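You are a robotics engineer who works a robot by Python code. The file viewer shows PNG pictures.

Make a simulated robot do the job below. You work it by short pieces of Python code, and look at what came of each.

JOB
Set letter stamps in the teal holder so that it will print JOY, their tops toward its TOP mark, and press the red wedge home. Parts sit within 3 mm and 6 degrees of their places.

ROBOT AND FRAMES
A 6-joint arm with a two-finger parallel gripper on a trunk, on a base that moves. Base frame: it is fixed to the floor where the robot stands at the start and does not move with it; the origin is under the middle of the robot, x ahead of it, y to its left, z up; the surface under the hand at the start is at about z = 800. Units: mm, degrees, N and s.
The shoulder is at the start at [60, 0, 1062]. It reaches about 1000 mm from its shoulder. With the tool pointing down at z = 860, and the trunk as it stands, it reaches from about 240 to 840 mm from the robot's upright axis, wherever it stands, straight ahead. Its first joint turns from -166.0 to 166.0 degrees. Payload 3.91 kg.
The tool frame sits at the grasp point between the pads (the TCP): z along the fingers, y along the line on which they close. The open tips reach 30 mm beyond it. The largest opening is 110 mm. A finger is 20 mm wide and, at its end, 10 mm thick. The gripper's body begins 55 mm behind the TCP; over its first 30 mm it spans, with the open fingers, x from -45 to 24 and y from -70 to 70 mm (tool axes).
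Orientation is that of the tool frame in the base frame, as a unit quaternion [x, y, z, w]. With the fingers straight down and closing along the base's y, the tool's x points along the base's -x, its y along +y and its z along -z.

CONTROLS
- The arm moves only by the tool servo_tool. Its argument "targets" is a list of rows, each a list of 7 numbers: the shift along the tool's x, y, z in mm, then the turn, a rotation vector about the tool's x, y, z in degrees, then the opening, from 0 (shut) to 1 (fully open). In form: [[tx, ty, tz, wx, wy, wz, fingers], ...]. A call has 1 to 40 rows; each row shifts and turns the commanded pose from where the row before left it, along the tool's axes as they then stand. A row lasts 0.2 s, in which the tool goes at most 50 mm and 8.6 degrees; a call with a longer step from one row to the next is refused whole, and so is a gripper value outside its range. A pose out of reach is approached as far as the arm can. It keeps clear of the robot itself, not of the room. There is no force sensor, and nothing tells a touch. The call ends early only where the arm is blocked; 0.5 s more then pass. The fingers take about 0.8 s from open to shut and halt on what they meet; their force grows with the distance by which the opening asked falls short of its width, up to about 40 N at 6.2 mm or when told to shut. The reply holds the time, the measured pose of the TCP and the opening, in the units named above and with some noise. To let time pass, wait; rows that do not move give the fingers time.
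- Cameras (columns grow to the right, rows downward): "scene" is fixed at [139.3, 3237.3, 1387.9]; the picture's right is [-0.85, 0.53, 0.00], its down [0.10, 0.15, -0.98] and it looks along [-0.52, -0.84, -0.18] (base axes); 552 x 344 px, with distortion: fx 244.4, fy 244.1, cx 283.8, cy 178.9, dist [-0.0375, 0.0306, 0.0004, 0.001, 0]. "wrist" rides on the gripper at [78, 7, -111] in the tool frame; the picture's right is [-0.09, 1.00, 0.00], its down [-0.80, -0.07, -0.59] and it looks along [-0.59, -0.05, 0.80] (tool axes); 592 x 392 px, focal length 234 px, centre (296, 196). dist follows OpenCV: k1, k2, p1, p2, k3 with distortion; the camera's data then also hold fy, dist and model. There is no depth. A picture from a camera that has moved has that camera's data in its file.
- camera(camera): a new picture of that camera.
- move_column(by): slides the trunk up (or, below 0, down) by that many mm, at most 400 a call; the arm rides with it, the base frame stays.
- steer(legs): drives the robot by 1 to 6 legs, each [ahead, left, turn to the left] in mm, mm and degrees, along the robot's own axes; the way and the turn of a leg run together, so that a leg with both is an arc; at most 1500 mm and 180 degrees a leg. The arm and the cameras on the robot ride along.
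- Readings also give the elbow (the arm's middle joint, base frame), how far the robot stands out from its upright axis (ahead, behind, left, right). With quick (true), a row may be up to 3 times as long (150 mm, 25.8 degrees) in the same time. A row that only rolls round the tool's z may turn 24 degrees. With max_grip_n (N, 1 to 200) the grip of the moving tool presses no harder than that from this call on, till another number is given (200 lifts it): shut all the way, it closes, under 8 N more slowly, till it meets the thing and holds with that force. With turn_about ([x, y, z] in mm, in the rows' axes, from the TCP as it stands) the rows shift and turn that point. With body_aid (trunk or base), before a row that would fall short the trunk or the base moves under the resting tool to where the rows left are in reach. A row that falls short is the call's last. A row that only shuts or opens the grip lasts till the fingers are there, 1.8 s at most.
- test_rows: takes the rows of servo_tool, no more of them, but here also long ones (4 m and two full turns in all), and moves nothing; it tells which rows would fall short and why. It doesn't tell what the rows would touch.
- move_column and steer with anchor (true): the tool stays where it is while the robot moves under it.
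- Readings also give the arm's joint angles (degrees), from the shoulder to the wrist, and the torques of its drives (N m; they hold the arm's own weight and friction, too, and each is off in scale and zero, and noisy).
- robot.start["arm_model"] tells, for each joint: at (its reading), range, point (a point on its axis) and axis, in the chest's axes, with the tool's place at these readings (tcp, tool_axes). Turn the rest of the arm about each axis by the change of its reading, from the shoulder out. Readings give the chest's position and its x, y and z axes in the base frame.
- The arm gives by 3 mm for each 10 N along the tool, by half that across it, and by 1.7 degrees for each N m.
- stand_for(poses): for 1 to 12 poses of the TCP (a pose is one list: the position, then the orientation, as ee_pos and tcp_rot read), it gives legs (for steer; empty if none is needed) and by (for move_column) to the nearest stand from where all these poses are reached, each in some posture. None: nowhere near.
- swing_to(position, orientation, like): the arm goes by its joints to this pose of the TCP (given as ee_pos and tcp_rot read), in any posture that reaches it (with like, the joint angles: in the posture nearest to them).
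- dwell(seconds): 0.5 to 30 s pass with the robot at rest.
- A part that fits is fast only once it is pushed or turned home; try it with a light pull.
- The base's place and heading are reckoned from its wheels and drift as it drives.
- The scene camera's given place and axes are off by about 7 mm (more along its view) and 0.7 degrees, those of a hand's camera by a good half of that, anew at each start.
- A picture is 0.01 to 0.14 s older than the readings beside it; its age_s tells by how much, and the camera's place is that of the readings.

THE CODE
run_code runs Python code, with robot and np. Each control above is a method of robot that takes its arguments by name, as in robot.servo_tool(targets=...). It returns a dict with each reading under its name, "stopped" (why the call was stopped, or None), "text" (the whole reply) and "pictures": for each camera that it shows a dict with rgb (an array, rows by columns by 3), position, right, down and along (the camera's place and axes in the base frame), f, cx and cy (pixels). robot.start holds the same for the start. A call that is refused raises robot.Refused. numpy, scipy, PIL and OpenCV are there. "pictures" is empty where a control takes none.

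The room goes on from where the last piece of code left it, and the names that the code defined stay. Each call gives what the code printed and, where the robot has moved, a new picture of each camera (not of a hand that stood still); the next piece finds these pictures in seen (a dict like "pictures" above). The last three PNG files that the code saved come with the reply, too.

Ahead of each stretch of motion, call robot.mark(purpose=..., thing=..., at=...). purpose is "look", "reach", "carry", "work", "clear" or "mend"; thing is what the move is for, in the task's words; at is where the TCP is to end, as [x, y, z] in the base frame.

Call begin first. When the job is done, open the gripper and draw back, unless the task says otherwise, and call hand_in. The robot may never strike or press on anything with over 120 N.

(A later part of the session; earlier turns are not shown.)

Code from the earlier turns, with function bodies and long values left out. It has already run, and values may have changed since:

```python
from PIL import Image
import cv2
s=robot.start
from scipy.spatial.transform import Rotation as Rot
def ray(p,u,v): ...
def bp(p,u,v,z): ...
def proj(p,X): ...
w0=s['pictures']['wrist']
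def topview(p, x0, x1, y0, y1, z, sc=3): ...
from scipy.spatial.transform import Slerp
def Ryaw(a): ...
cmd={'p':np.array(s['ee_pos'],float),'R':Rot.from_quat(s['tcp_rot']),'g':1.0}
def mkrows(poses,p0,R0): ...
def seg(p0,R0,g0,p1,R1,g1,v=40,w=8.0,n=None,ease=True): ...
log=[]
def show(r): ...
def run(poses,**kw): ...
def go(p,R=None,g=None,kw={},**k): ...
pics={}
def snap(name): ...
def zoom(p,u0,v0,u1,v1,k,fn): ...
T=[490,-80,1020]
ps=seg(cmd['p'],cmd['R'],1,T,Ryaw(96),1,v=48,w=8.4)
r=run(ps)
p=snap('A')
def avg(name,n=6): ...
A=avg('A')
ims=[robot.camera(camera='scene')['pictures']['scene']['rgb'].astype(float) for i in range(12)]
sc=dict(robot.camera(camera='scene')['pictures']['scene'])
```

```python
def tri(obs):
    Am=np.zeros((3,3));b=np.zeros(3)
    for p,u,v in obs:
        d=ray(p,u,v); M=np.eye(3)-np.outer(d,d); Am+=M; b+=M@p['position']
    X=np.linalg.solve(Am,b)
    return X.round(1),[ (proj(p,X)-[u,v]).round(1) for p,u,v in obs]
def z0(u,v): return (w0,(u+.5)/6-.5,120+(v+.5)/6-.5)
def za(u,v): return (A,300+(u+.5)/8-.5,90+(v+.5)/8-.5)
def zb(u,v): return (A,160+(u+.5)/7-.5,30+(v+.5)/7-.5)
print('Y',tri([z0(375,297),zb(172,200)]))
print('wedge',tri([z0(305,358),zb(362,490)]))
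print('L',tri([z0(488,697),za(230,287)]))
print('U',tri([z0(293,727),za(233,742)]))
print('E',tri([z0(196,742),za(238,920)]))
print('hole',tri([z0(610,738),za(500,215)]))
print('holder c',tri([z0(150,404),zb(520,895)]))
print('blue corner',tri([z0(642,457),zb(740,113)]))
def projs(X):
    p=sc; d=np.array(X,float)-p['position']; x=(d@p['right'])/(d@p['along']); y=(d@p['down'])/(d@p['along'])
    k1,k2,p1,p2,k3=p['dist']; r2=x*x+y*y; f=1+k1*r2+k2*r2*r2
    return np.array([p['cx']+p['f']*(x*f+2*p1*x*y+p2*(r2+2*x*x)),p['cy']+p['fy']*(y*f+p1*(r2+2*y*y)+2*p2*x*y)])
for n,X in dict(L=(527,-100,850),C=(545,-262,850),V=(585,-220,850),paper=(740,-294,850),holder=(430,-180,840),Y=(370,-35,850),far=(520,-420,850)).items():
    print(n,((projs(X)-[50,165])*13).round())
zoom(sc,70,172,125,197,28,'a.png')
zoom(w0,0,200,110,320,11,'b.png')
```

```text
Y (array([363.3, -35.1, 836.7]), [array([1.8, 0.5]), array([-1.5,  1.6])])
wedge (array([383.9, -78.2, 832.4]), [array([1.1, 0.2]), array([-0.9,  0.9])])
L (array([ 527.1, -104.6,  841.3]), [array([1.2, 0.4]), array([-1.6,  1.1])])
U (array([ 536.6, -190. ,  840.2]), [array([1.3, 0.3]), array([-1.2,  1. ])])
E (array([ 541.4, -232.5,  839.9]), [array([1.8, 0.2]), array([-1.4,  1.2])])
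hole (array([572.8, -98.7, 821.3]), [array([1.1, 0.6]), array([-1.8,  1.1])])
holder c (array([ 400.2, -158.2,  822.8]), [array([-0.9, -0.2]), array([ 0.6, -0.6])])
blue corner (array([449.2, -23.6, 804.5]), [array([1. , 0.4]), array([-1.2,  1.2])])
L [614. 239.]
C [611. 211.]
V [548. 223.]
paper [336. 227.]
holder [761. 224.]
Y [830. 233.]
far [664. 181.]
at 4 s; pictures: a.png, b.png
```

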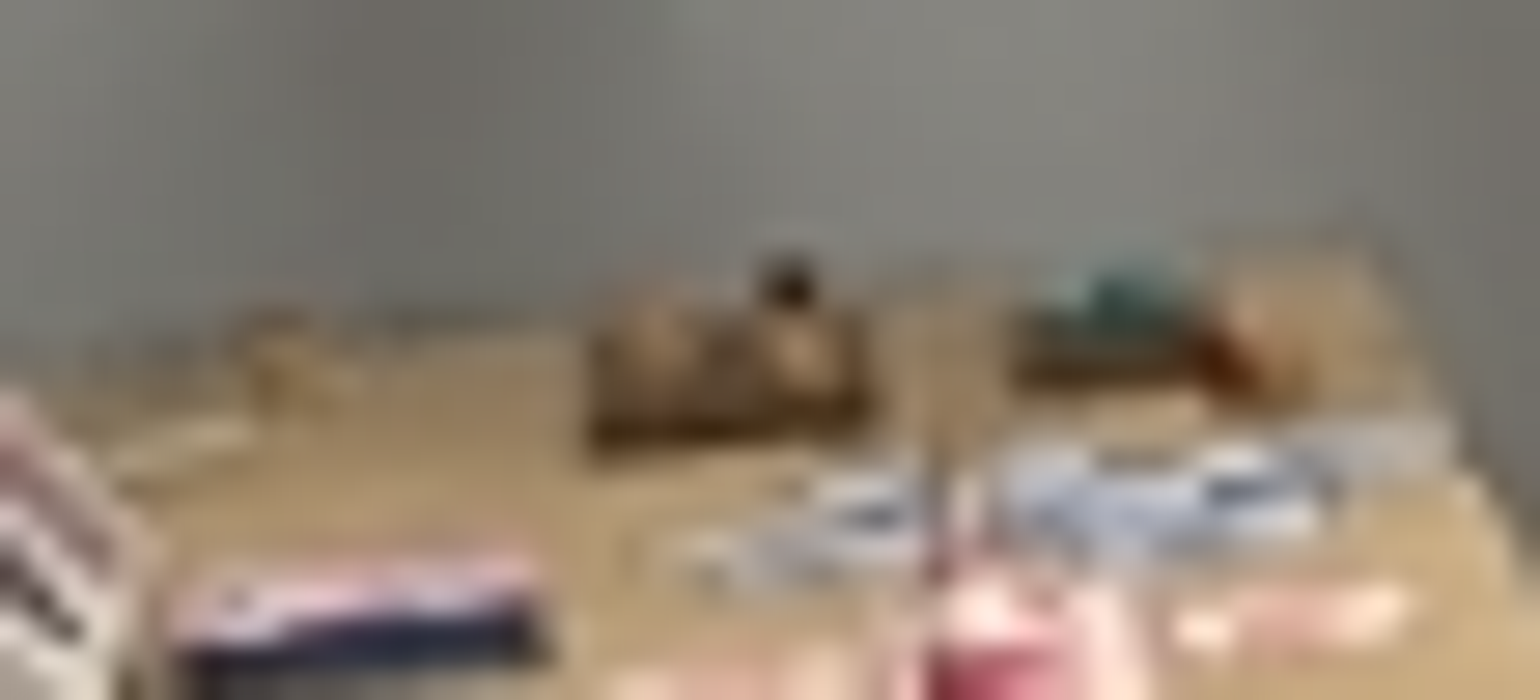

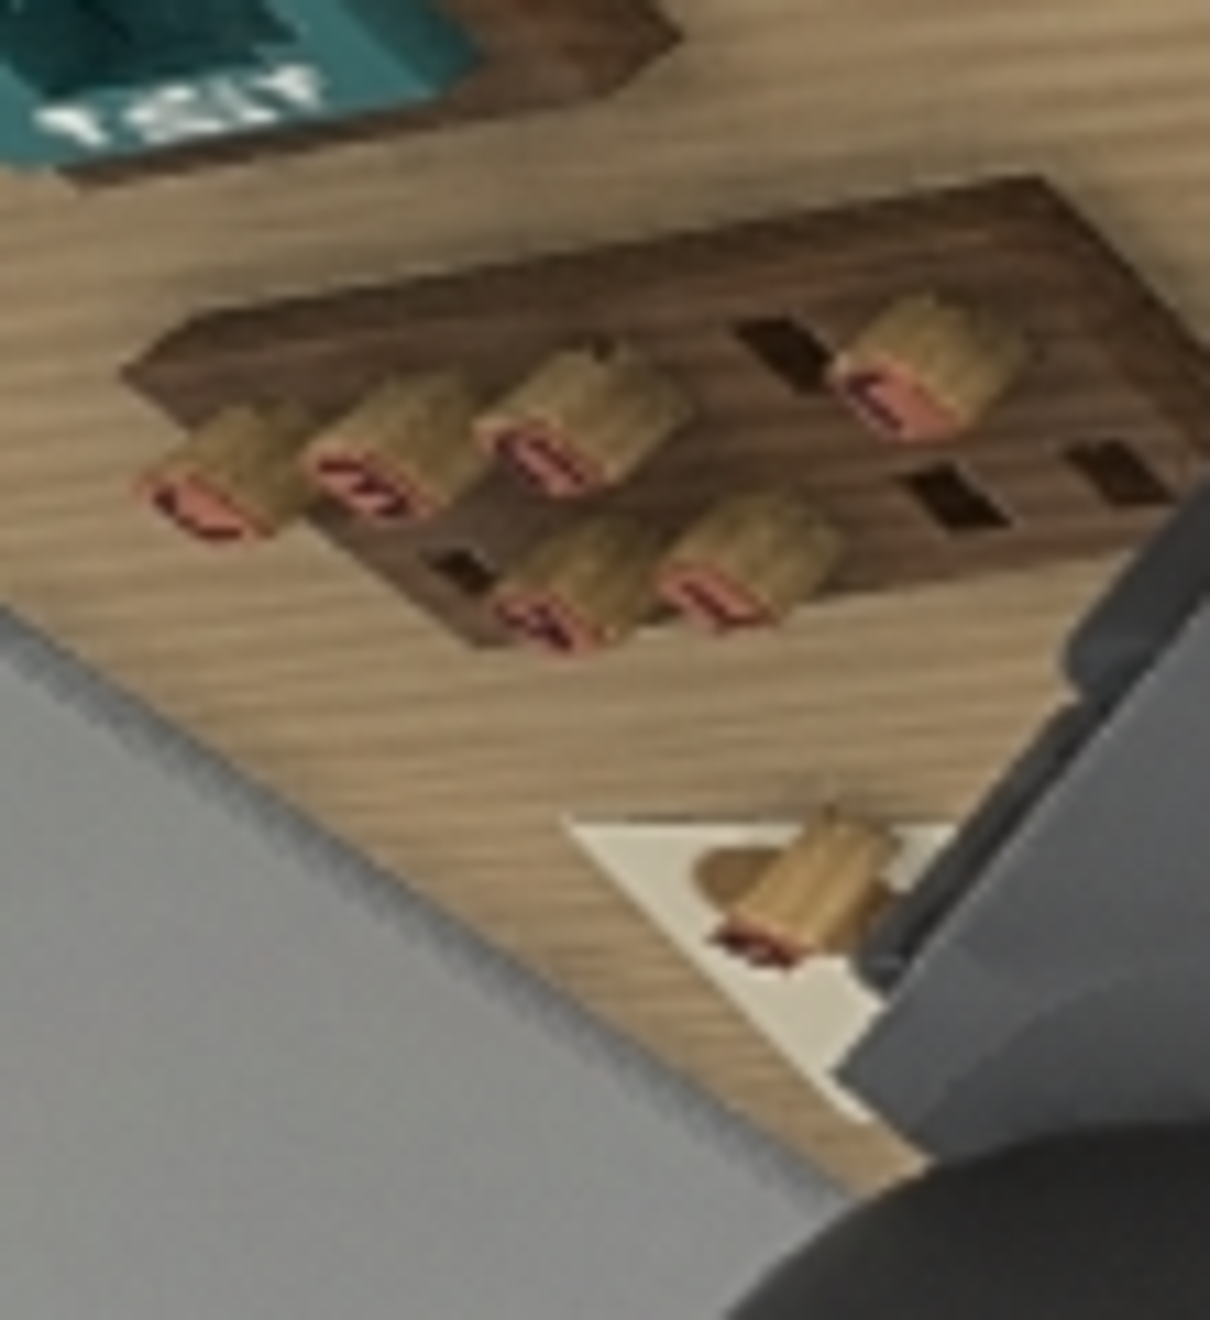

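```python
for u,v in [(0,490),(540,428)]: print('skirting bottom',bp(A,u/3,v/3,0).round())
for u,v in [(1776,435),(1550,760)]: print('back edge',bp(A,u/3,v/3,803).round())
for u,v in [(0,610),(850,1200)]: print('end edge',bp(w0,u/11,200+v/11,803).round())
print('paper stamp base',bp(w0,845/11,200+825/11,803),'top',bp(w0,762/11,200+940/11,840))
Image.fromarray(np.hstack([topview(w0,250,950,-450,350,803,1.1),topview(A,250,950,-450,350,803,1.1)])).save('a.png')
```

```text
skirting bottom [-1110.  -638.     0.]
skirting bottom [-100. -500.    0.]
back edge [ 931. -138.  803.]
back edge [ 958. -381.  803.]
end edge [ 612. -421.  803.]
end edge [ 893. -393.  803.]
paper stamp base [ 712.30529789 -272.92716399  803.        ] top [ 707.68313797 -262.29168358  840.        ]
at 4 s; pictures: a.png
```

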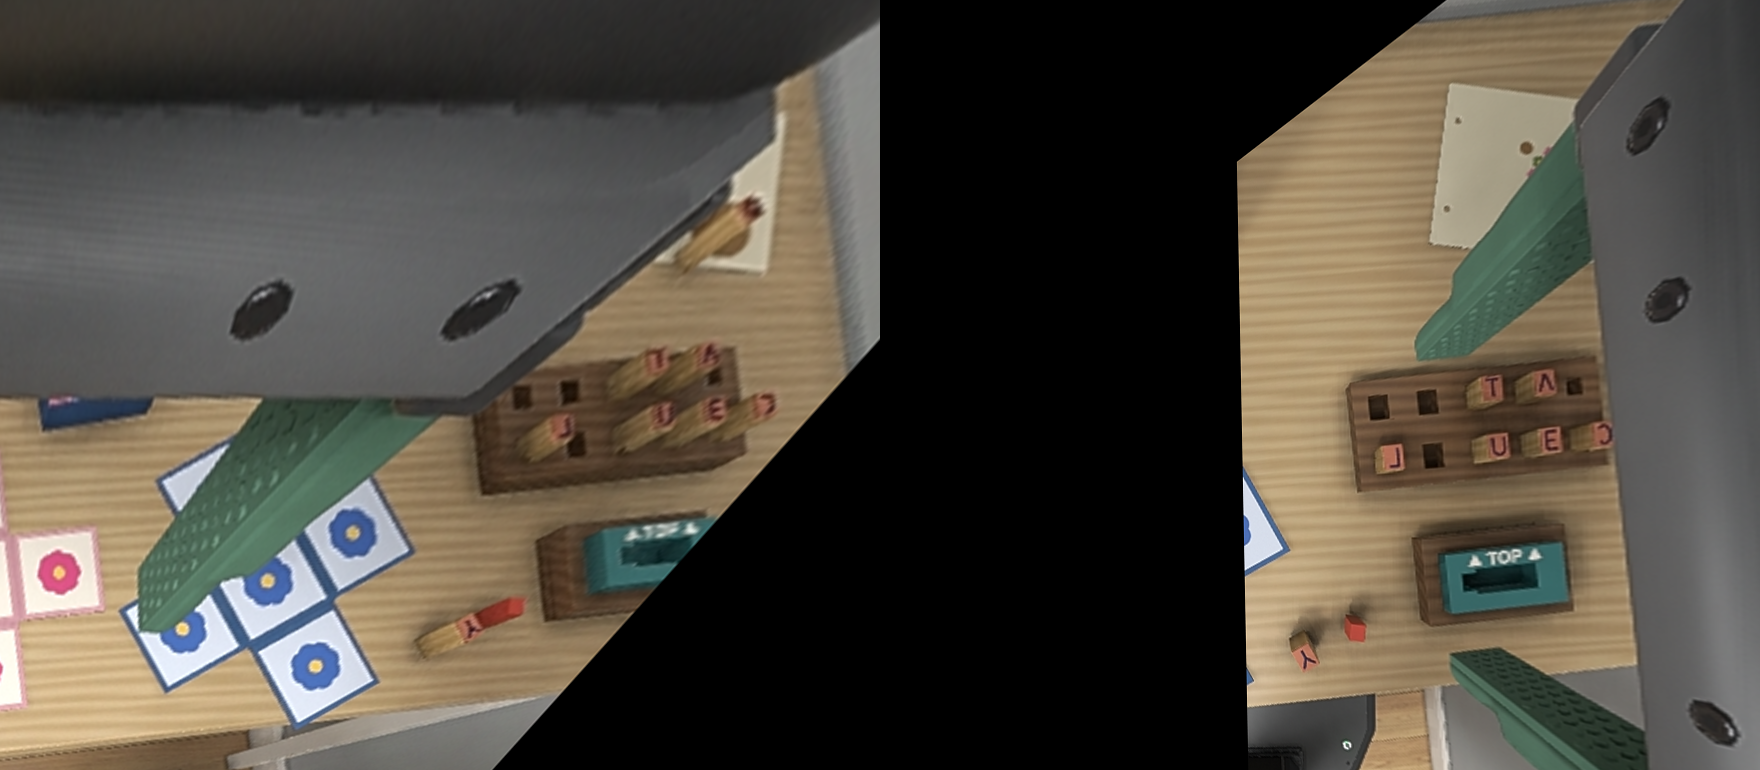

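```python
T=[690,-235,965]
ps=seg(cmd['p'],cmd['R'],1,T,Ryaw(96),1,v=48,w=8.4)
print(robot.test_rows(targets=mkrows(ps,cmd['p'],cmd['R']))['text'])
robot.mark(purpose='reach',thing='letter stamp on the paper',at=T)
r=run(ps)
B=avg('B')
zoom(B,0,0,592,260,3,'a.png')
zoom(B,240,80,380,220,8,'b.png')
```

```text
every row is in reach
t 5.7 pos [689.8, -236.1, 962.1] err [-0.2 -1.1 -2.9] yaw 96.2 roterr [0.32 0.18 0.16] grip 109.9 stopped None
  j [15.1, 58.8, 0.0, 49.3, 0.4, 72.0, 68.6] tq [-0.2, -21.83, 1.0, -7.31, -1.61, -0.38, -0.01] base [1.4, -3.1, -0.1] chest [2.9, -0.9, 1061.5]
at 6 s; pictures: scene, wrist, a.png, b.png
```

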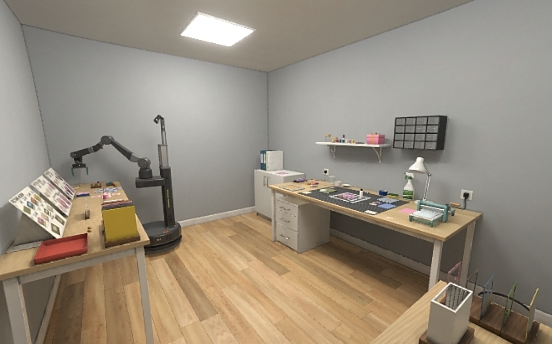

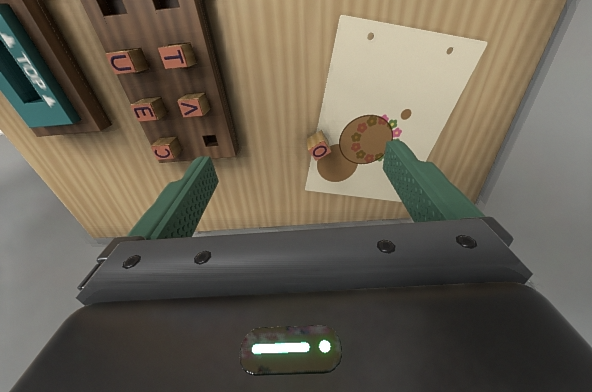

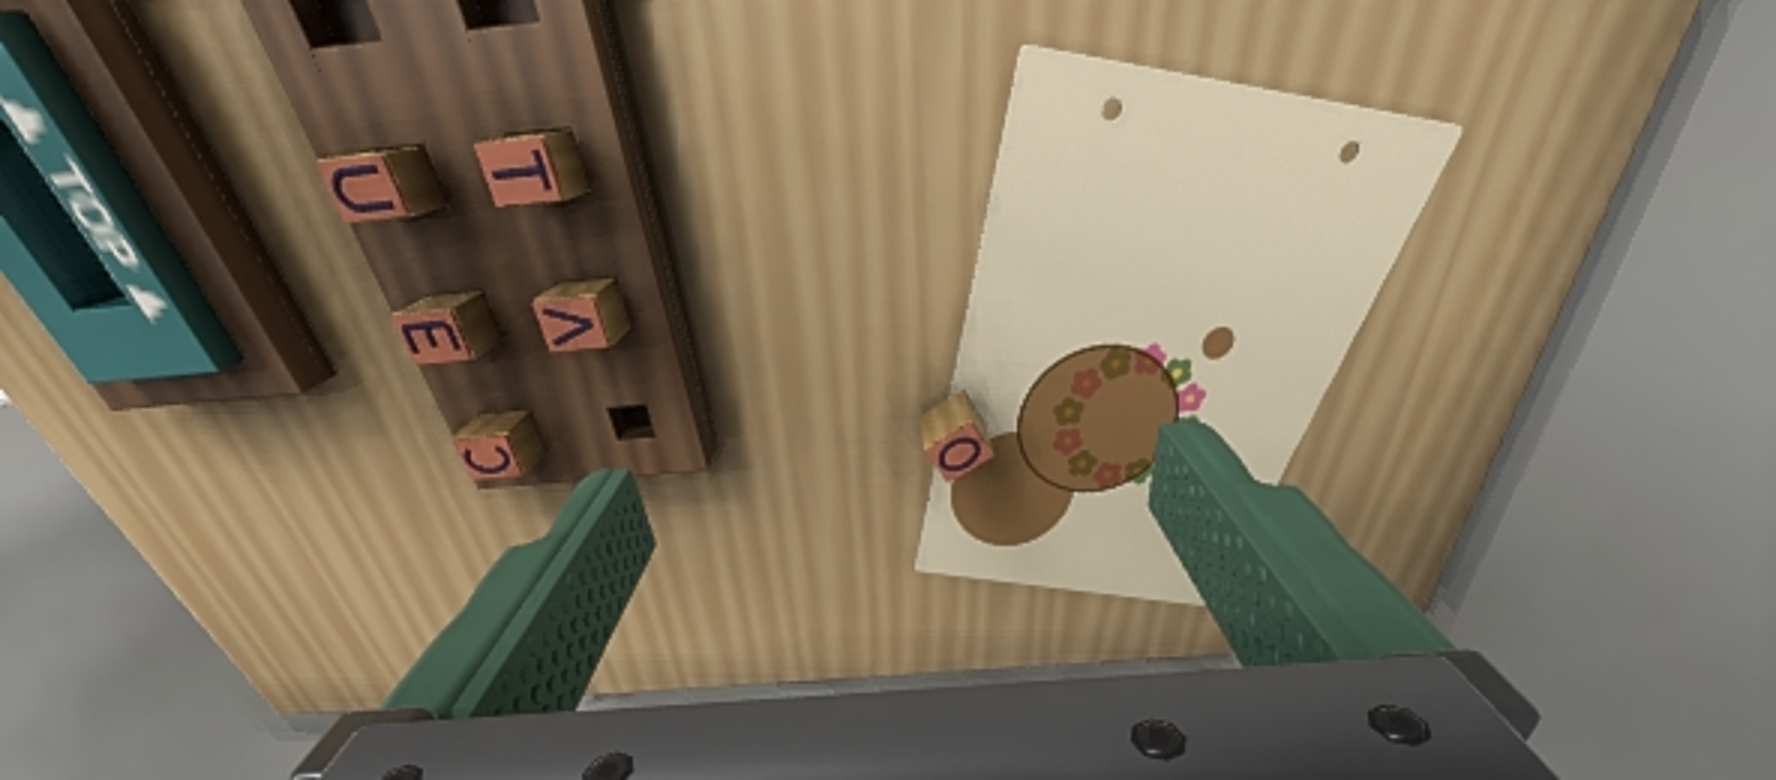

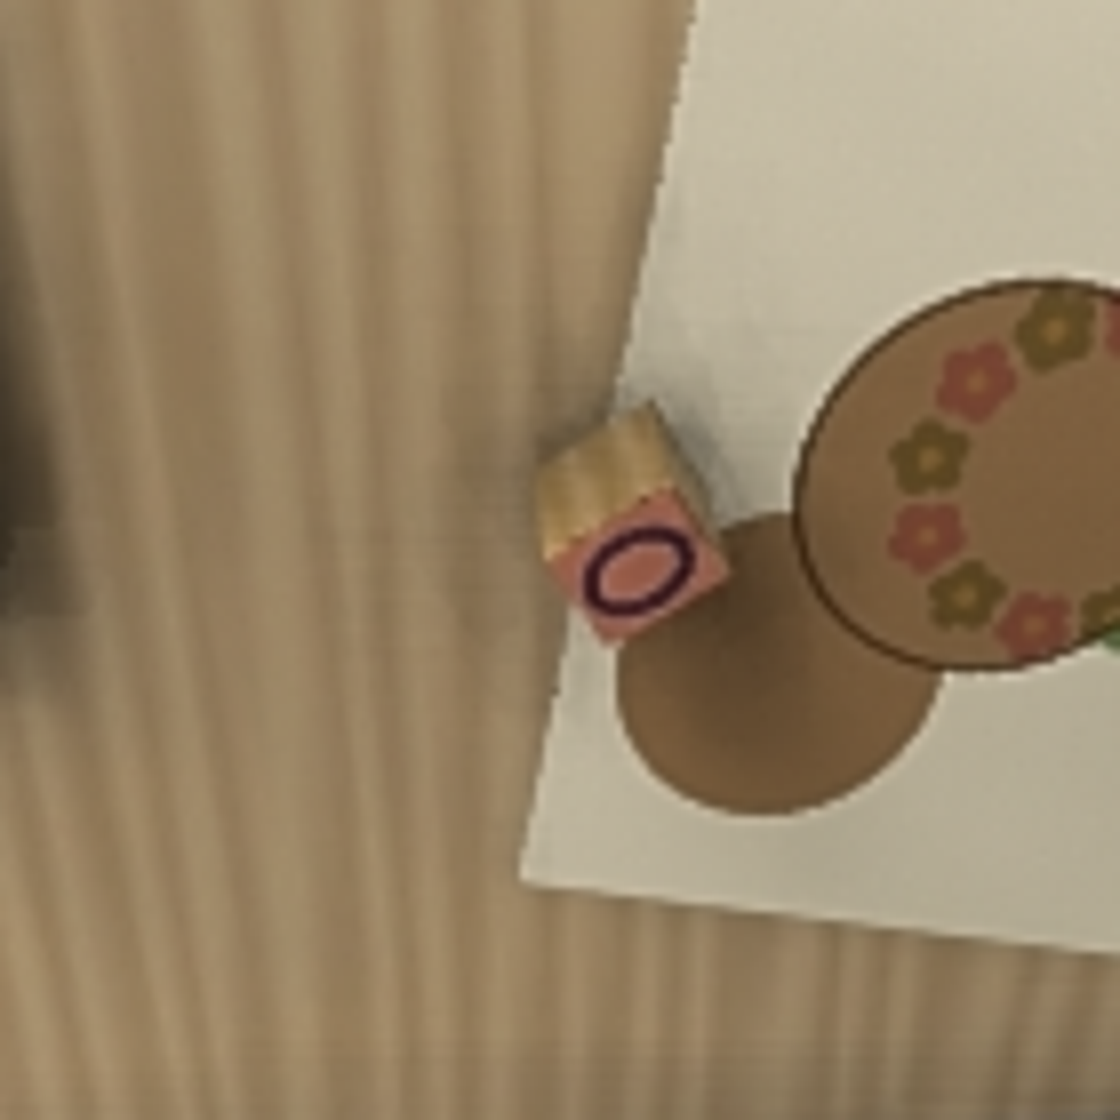

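```python
ims=[robot.camera(camera='scene')['pictures']['scene']['rgb'].astype(float) for i in range(16)]
sc['rgb']=np.clip(np.mean(ims,0)+.5,0,255).astype(np.uint8)
Image.fromarray(sc['rgb'][178:215,65:130]).resize((65*24,37*24),Image.LANCZOS).save('a.png')
zoom(w0,0,0,592,330,3,'b.png')
def rays(u,v):
    p=sc; pt=cv2.undistortPoints(np.array([[[u,v]]],float),np.array([[p['f'],0,p['cx']],[0,p['fy'],p['cy']],[0,0,1]]),p['dist'])[0,0]
    return p['along']+p['right']*pt[0]+p['down']*pt[1]
def bps(u,v,z):
    d=rays(u-1.4,v-0.8); return sc['position']+d*(z-sc['position'][2])/d[2]
for n,(u,v) in dict(boardfoot0=(335,370),bf1=(240,660),bf2=(160,945),box1=(345,420),box2=(515,400),brown=(480,710),edge=(1290,965)).items():
    print(n,bps(50+u/13,165+v/13,803).round())
```

```text
boardfoot0 [701.  77. 803.]
bf1 [606. 948. 803.]
bf2 [ 548. 1438.  803.]
box1 [663. 282. 803.]
box2 [566. 272. 803.]
brown [ 478. 1126.  803.]
edge [ 120. 1728.  803.]
at 6 s; pictures: a.png, b.png
```

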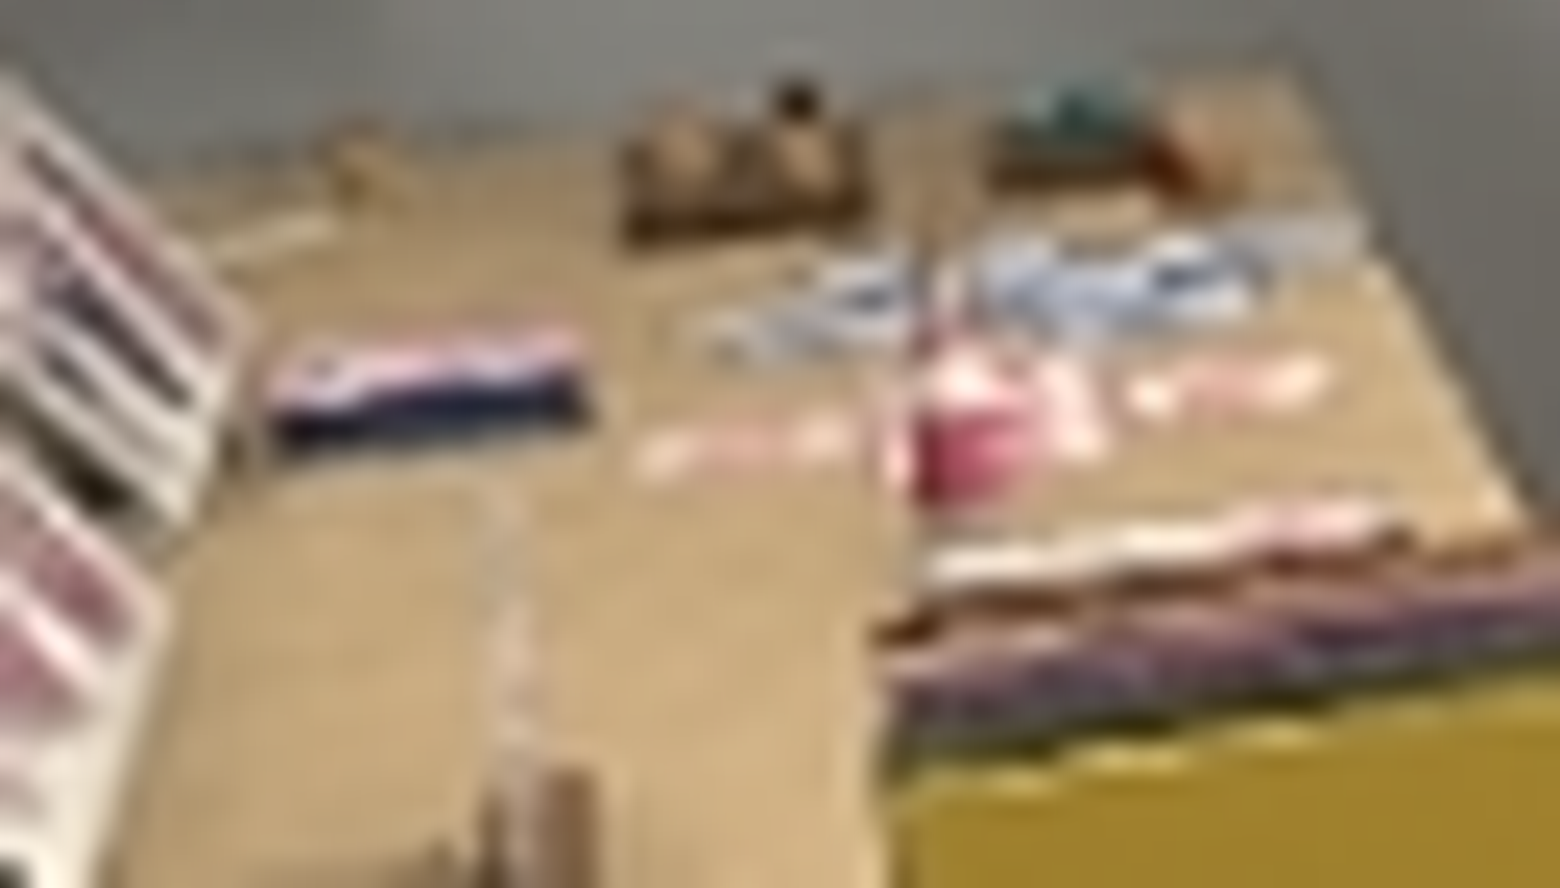

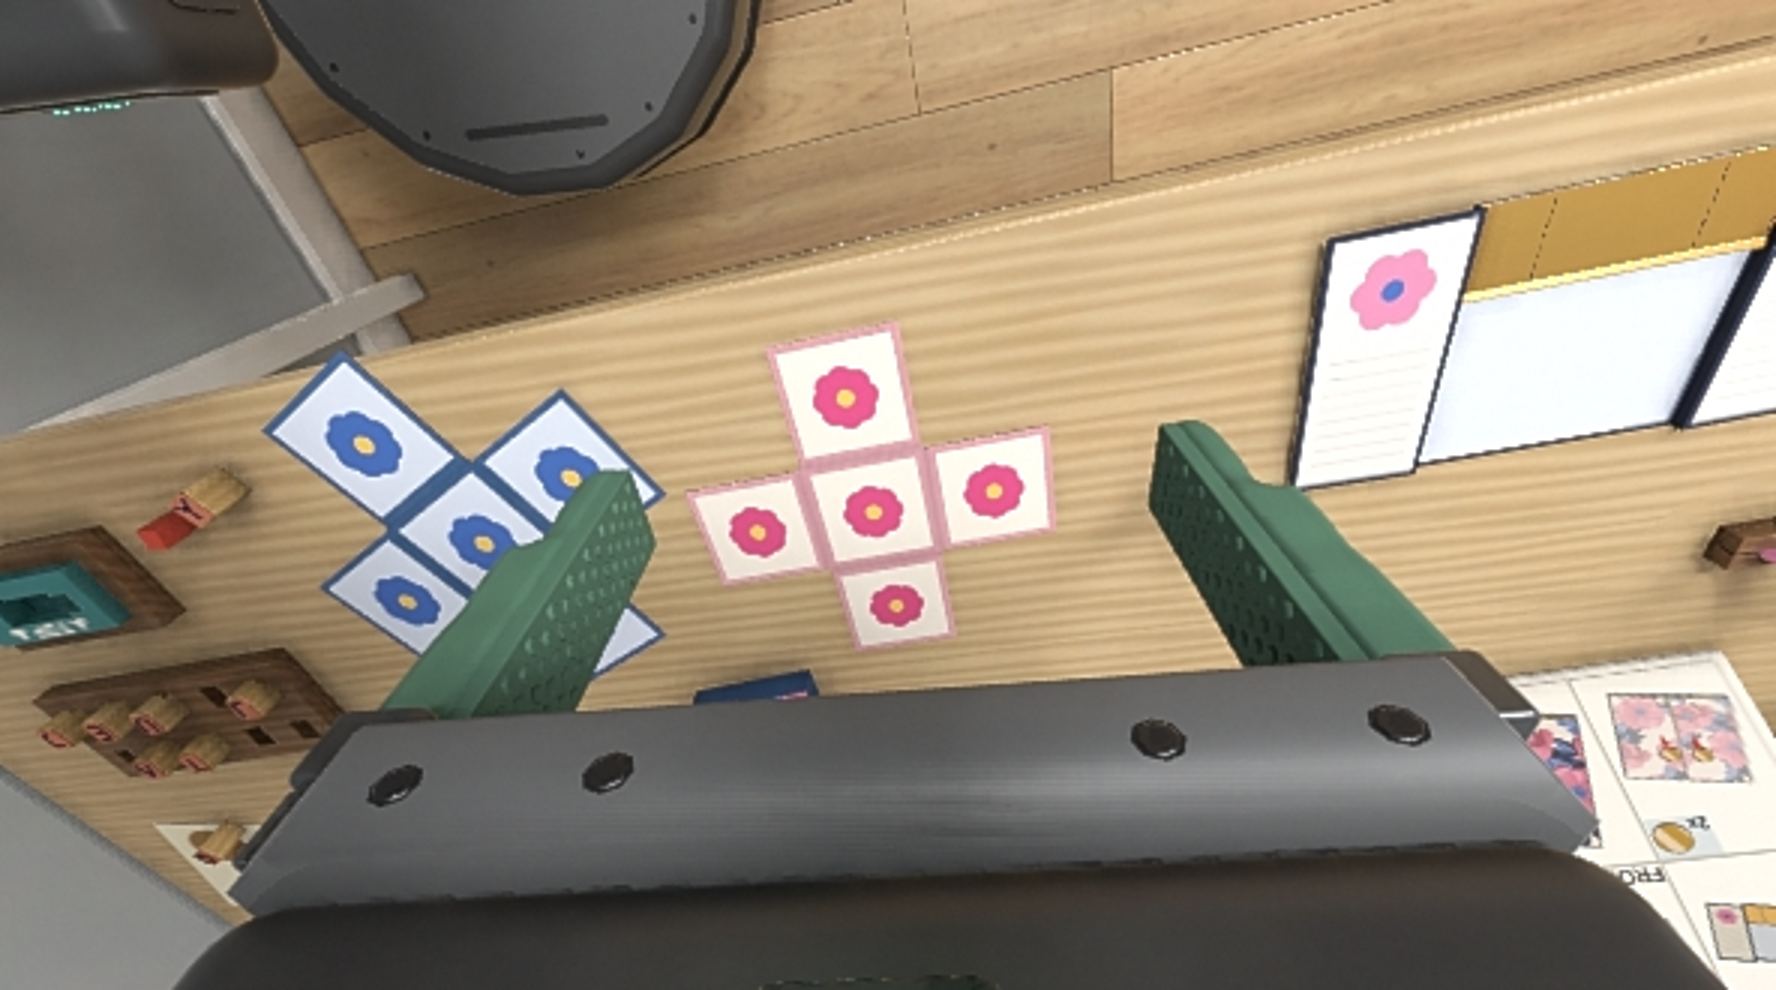

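```python
for n,(u,v) in dict(c1=(935,335),c1b=(930,245),c2=(235,470),c3=(660,335),Ychk=(1230,200),Ochk=(370,205),rack=(625,245)).items():
    X=bps(65+(u+.5)/24-.5,178+(v+.5)/24-.5,803); print(n,X.round(),proj(w0,X).round(),proj(A,X).round())
im=np.hstack([topview(w0,250,950,-100,700,803,1.1),topview(A,250,950,-100,700,803,1.1)])
Image.fromarray(im).save('a.png')
Image.fromarray(sc['rgb'][176:206,92:116]).resize((24*36,30*36),Image.NEAREST).save('b.png')
```

```text
c1 [470. 117. 803.] [175. 199.] [ 278. -152.]
c1b [ 491. -114.  803.] [ 81. 213.] [298. 123.]
c2 [683. 261. 803.] [258. 258.] [ 716. -644.]
c3 [573.  53. 803.] [166. 234.] [384. -41.]
Ychk [ 376. -163.  803.] [ 21. 172.] [222. 154.]
Ochk [ 733. -371.  803.] [ 50. 281.] [412. 249.]
rack [ 614. -190.  803.] [ 83. 251.] [373. 172.]
at 6 s; pictures: a.png, b.png
```

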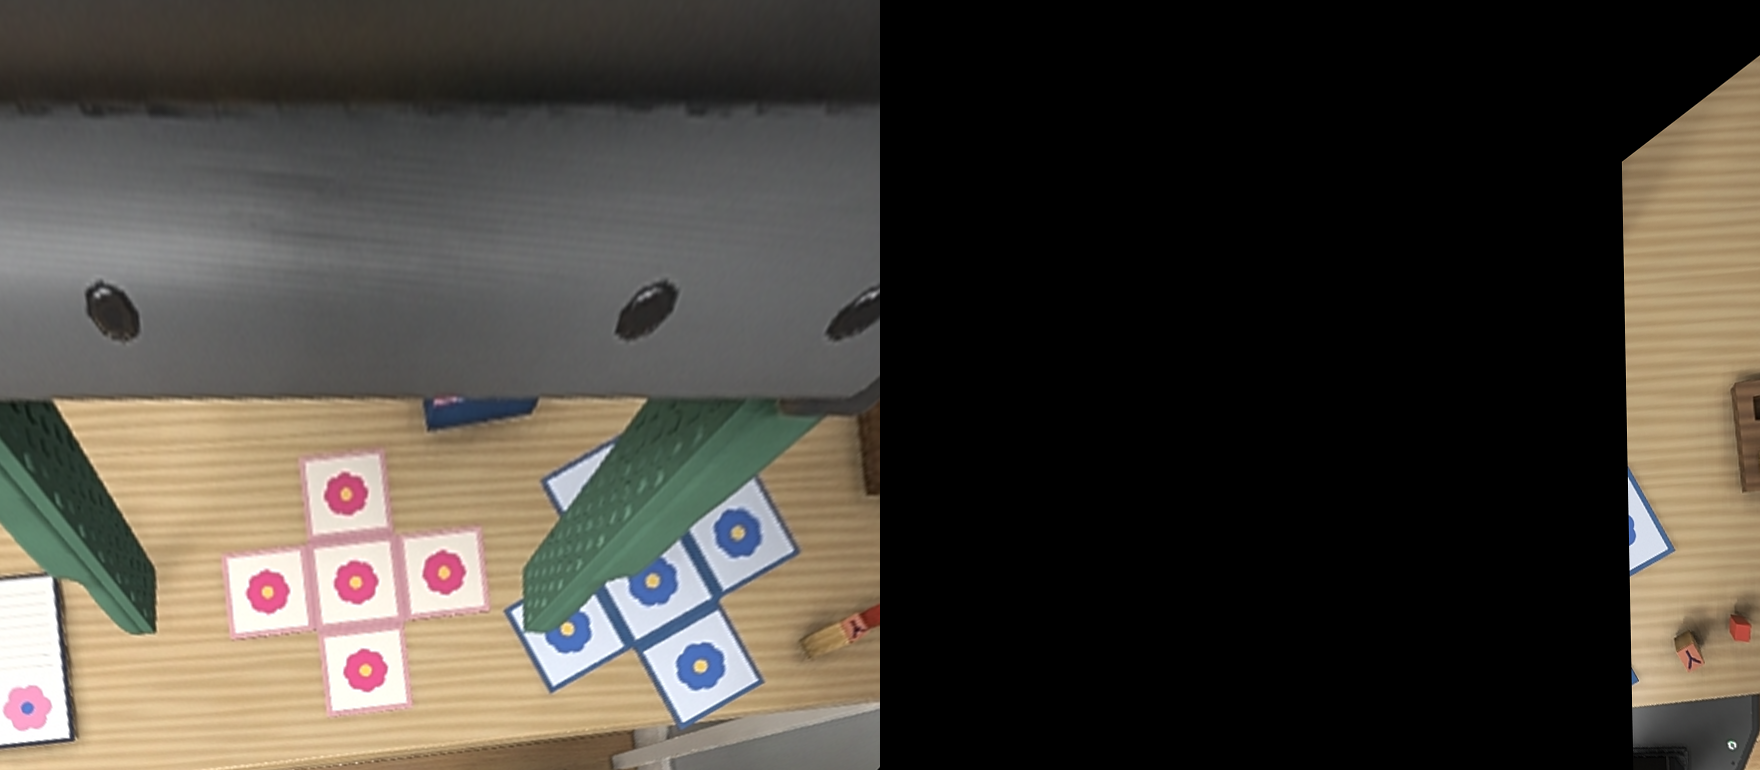

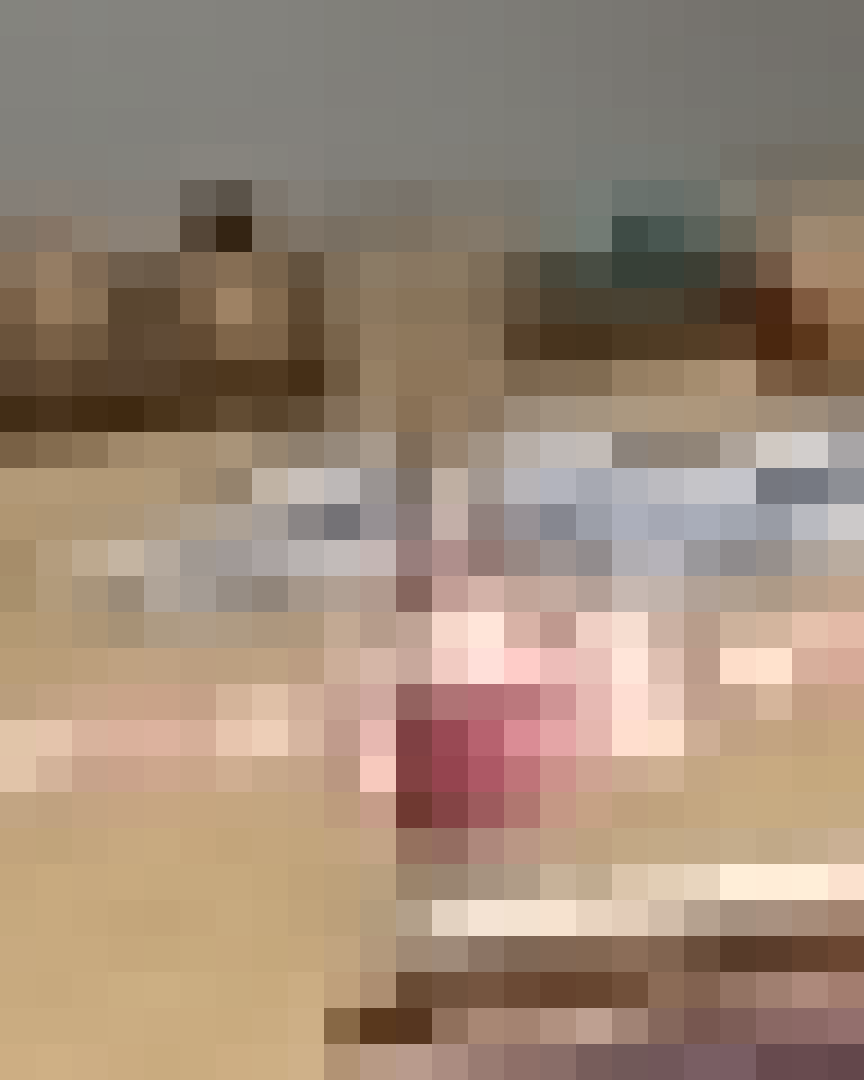

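```python
T=[500,190,1000]
ps=seg(cmd['p'],cmd['R'],1,T,Ryaw(96),1,v=48,w=8.4)
print(robot.test_rows(targets=mkrows(ps,cmd['p'],cmd['R']))['text'])
robot.mark(purpose='look',thing='letter stamp J',at=T)
r=run(ps)
C=avg('C')
zoom(C,0,0,592,260,3,'a.png')
```

```text
every row is in reach
t 9.4 pos [499.8, 188.8, 999.3] err [-0.2 -1.2 -0.7] yaw 96.2 roterr [ 0.09 -0.08  0.16] grip 109.9 stopped None
  j [-31.0, 34.1, 0.0, 89.4, 0.1, 56.4, 114.8] tq [0.63, -13.75, 0.52, -6.12, -1.28, -0.38, -0.01] base [1.4, -3.1, -0.1] chest [1.2, 0.6, 1062.6]
at 9 s; pictures: scene, wrist, a.png
```

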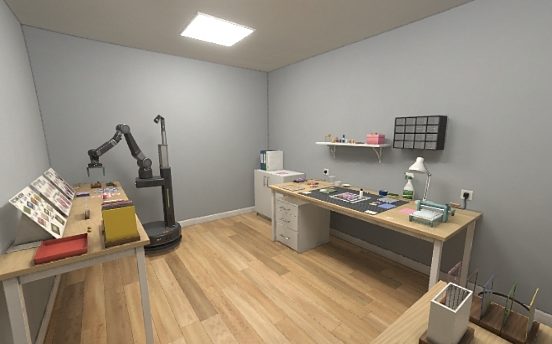

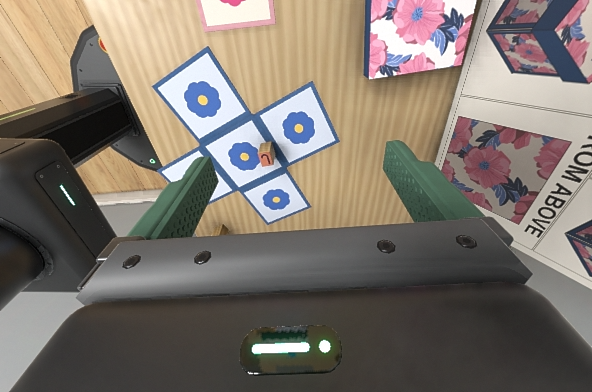

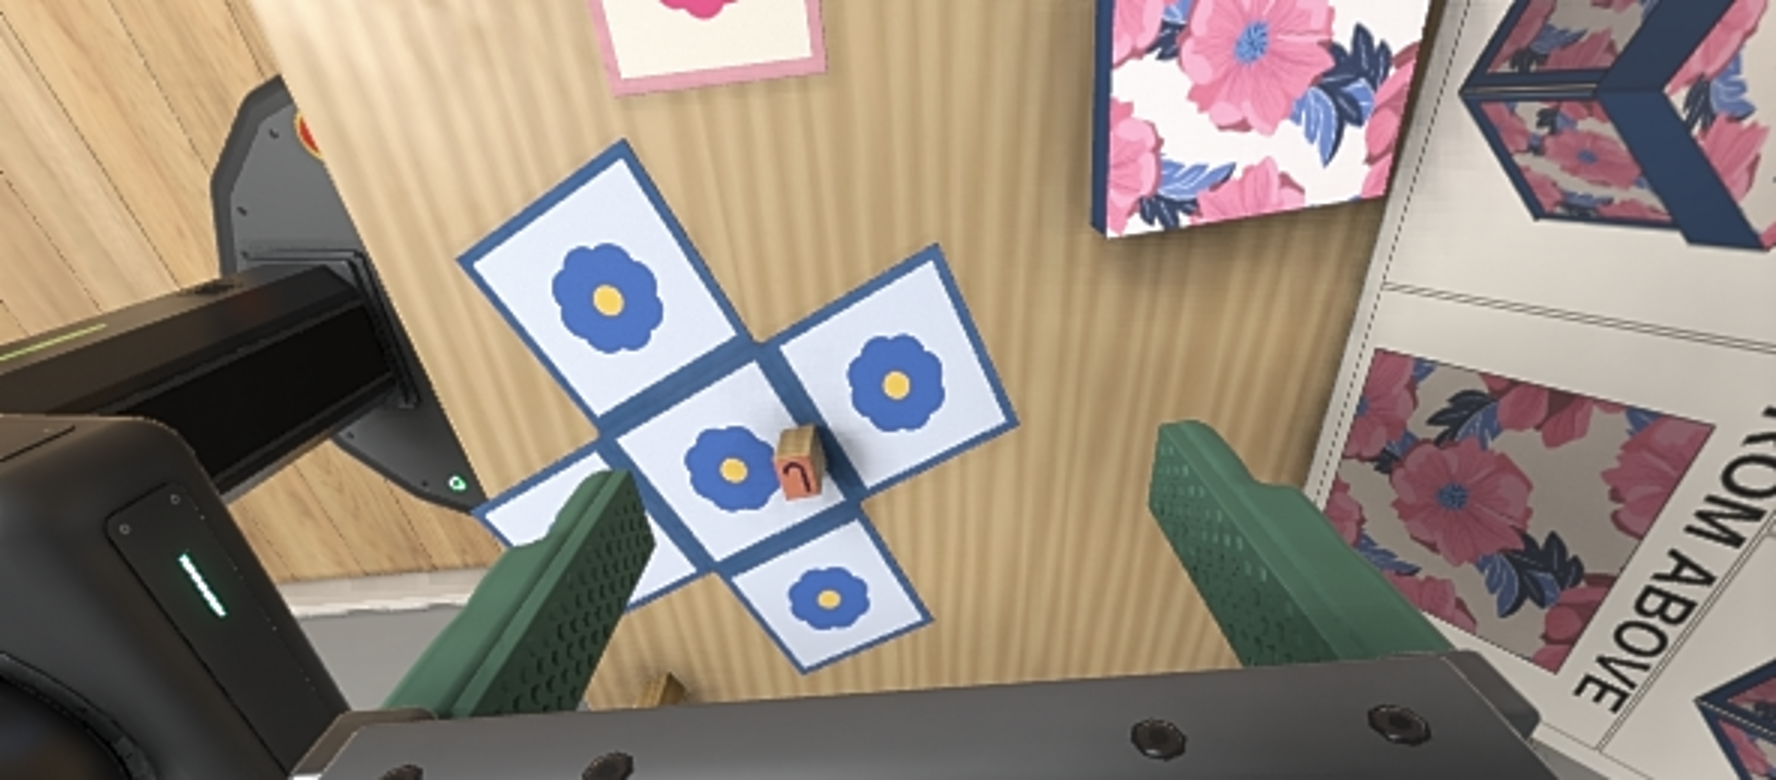

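```python
zoom(C,245,130,290,180,22,'a.png')
print(bp(C,266,160,840))
Image.fromarray(topview(C,430,510,90,170,840,12)).save('b.png')
zoom(A,235,145,285,215,16,'c.png')
```

```text
[461.07503079 125.78770515 840.        ]
at 9 s; pictures: a.png, b.png, c.png
```

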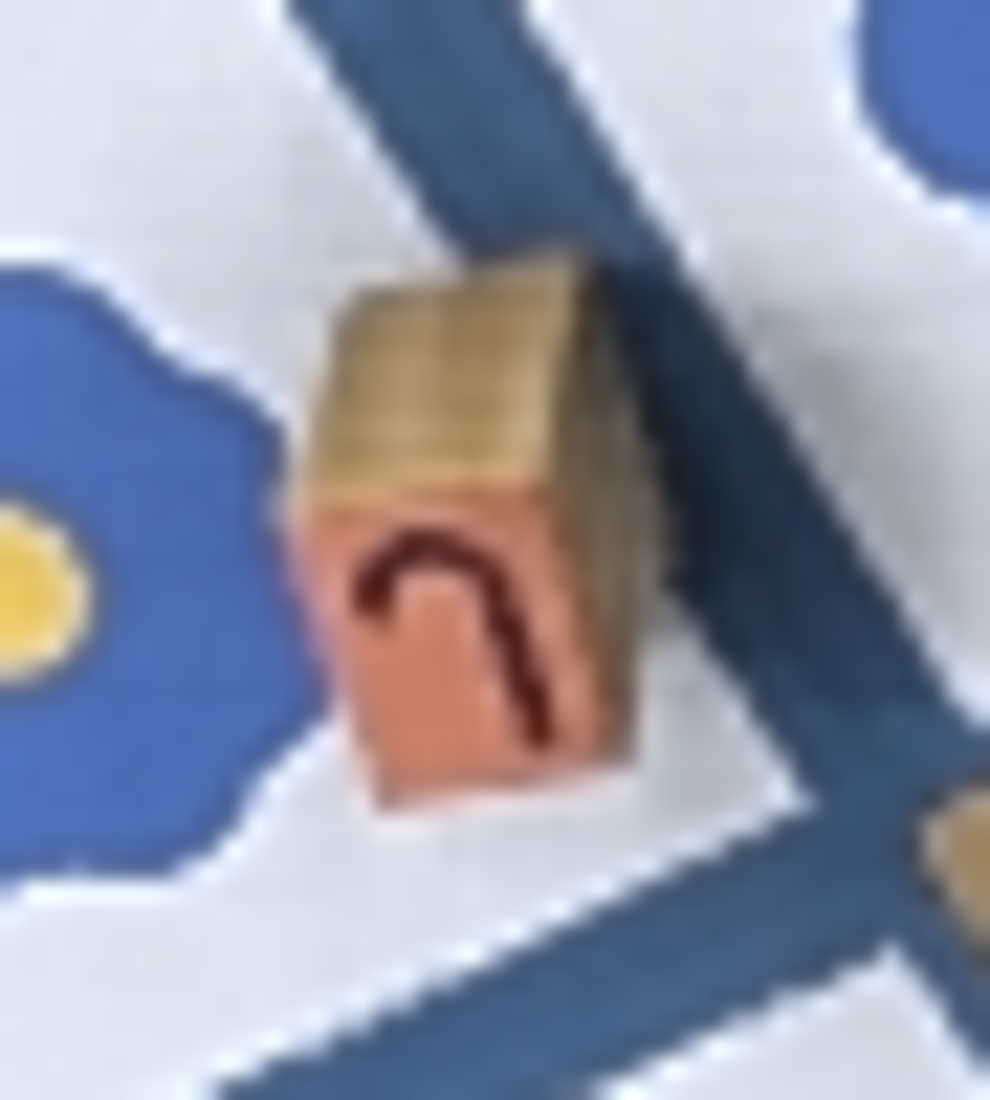

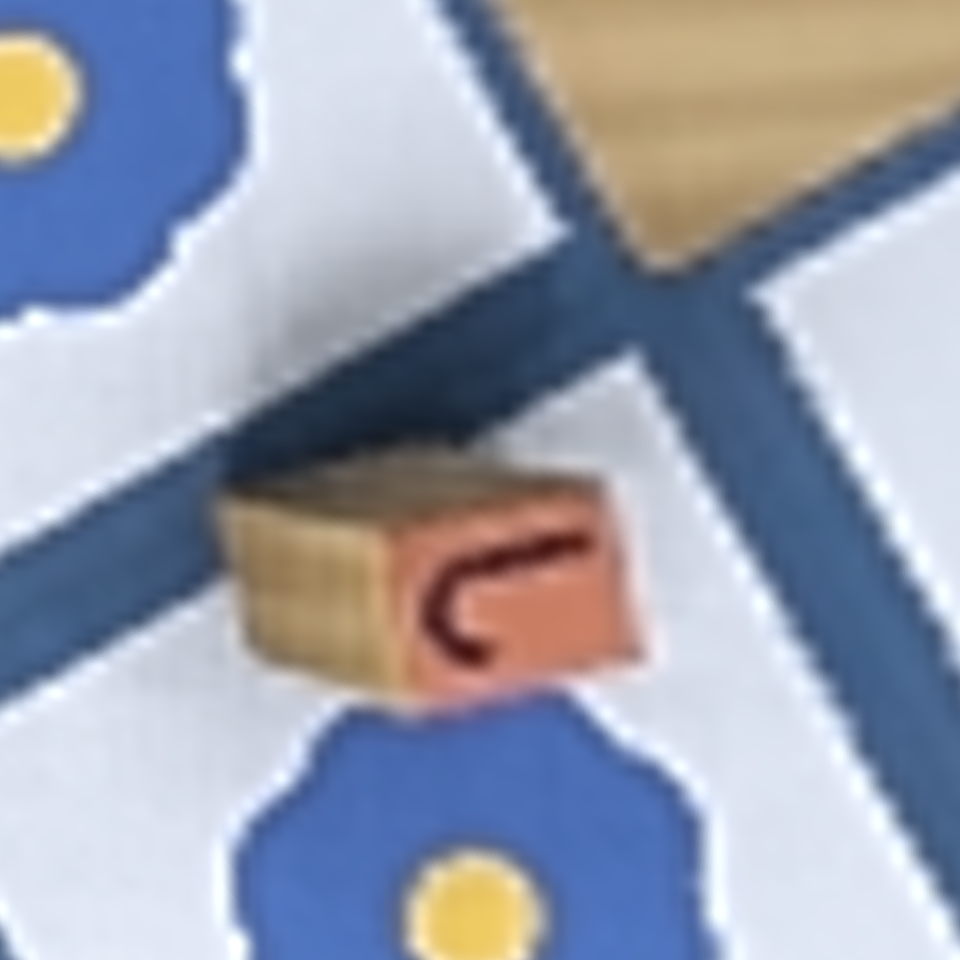

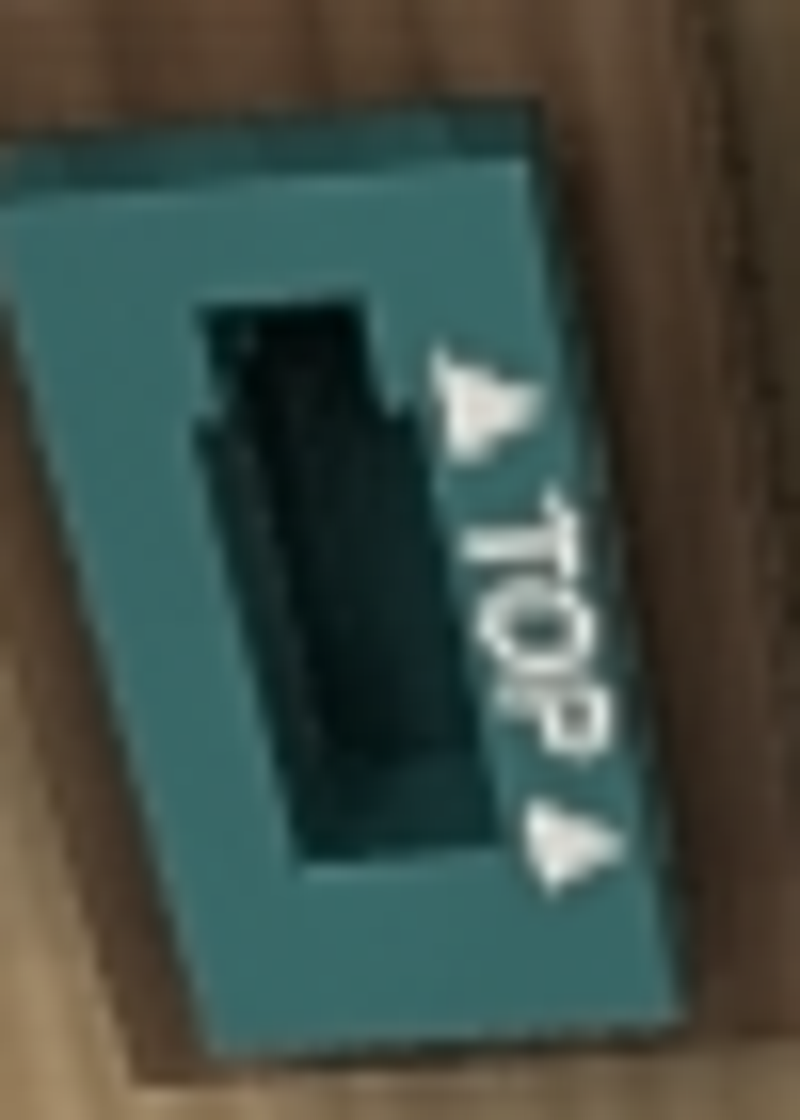

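```python
w0=dict(w0); w0['ee_pos']=s['ee_pos']; w0['tcp_rot']=s['tcp_rot']; pics['0']=w0
for nm,r in zip('ABC',log):
    pics[nm]['ee_pos']=r['ee_pos']; pics[nm]['tcp_rot']=r['tcp_rot']
for nm,p in pics.items():
    R=Rot.from_quat(p['tcp_rot']).inv()
    print(nm,p['tcp_rot'],R.apply(p['position']-p['ee_pos']).round(2),R.apply(p['right']).round(4),R.apply(p['along']).round(4))
print(log[-1]['text'])
zoom(C,150,140,240,250,12,'a.png')
zoom(C,370,130,460,240,12,'b.png')
```

```text
A [0.668, 0.744, 0.002, -0.003] [  79.11    6.73 -111.35] [-8.840e-02  9.961e-01 -7.000e-04] [-0.5921 -0.052   0.8042]
B [0.668, 0.744, 0.001, -0.003] [  78.71    6.13 -111.56] [-0.0857  0.9964 -0.001 ] [-0.5913 -0.05    0.8049]
C [0.668, 0.744, 0.001, 0.0] [  79.9     5.86 -112.88] [-8.88e-02  9.96e-01 -2.00e-04] [-0.5912 -0.0526  0.8048]
0 [0.0, 1.0, -0.001, 0.0] [  78.      7.28 -111.31] [-0.0876  0.9961 -0.0027] [-0.5923 -0.05    0.8042]
clock: 9.4
ee_pos: [499.8, 188.8, 999.3]
tcp_rot: [0.668, 0.744, 0.001, 0.0]
grip_width: 109.9
joint angles: [-31.0, 34.1, 0.0, 89.4, 0.1, 56.4, 114.8]
joint torques: [0.63, -13.75, 0.52, -6.12, -1.28, -0.38, -0.01]
elbow: [230.2, 103.6, 1446.0]
joints allow a turn about the tool's z of: [50.0, -280.0]
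trunk travel left (down, up): [-477.0, 63.0]
robot x, y, heading: [1.4, -3.1, -0.1]
stands out: [570.0, 280.0, 299.0, 280.0]
chest position: [1.2, 0.6, 1062.6]
chest axes: [[1.0, 0.0, -0.0009], [0.0, 1.0, -0.0008], [0.0009, 0.0008, 1.0]]
at 9 s; pictures: a.png, b.png
```

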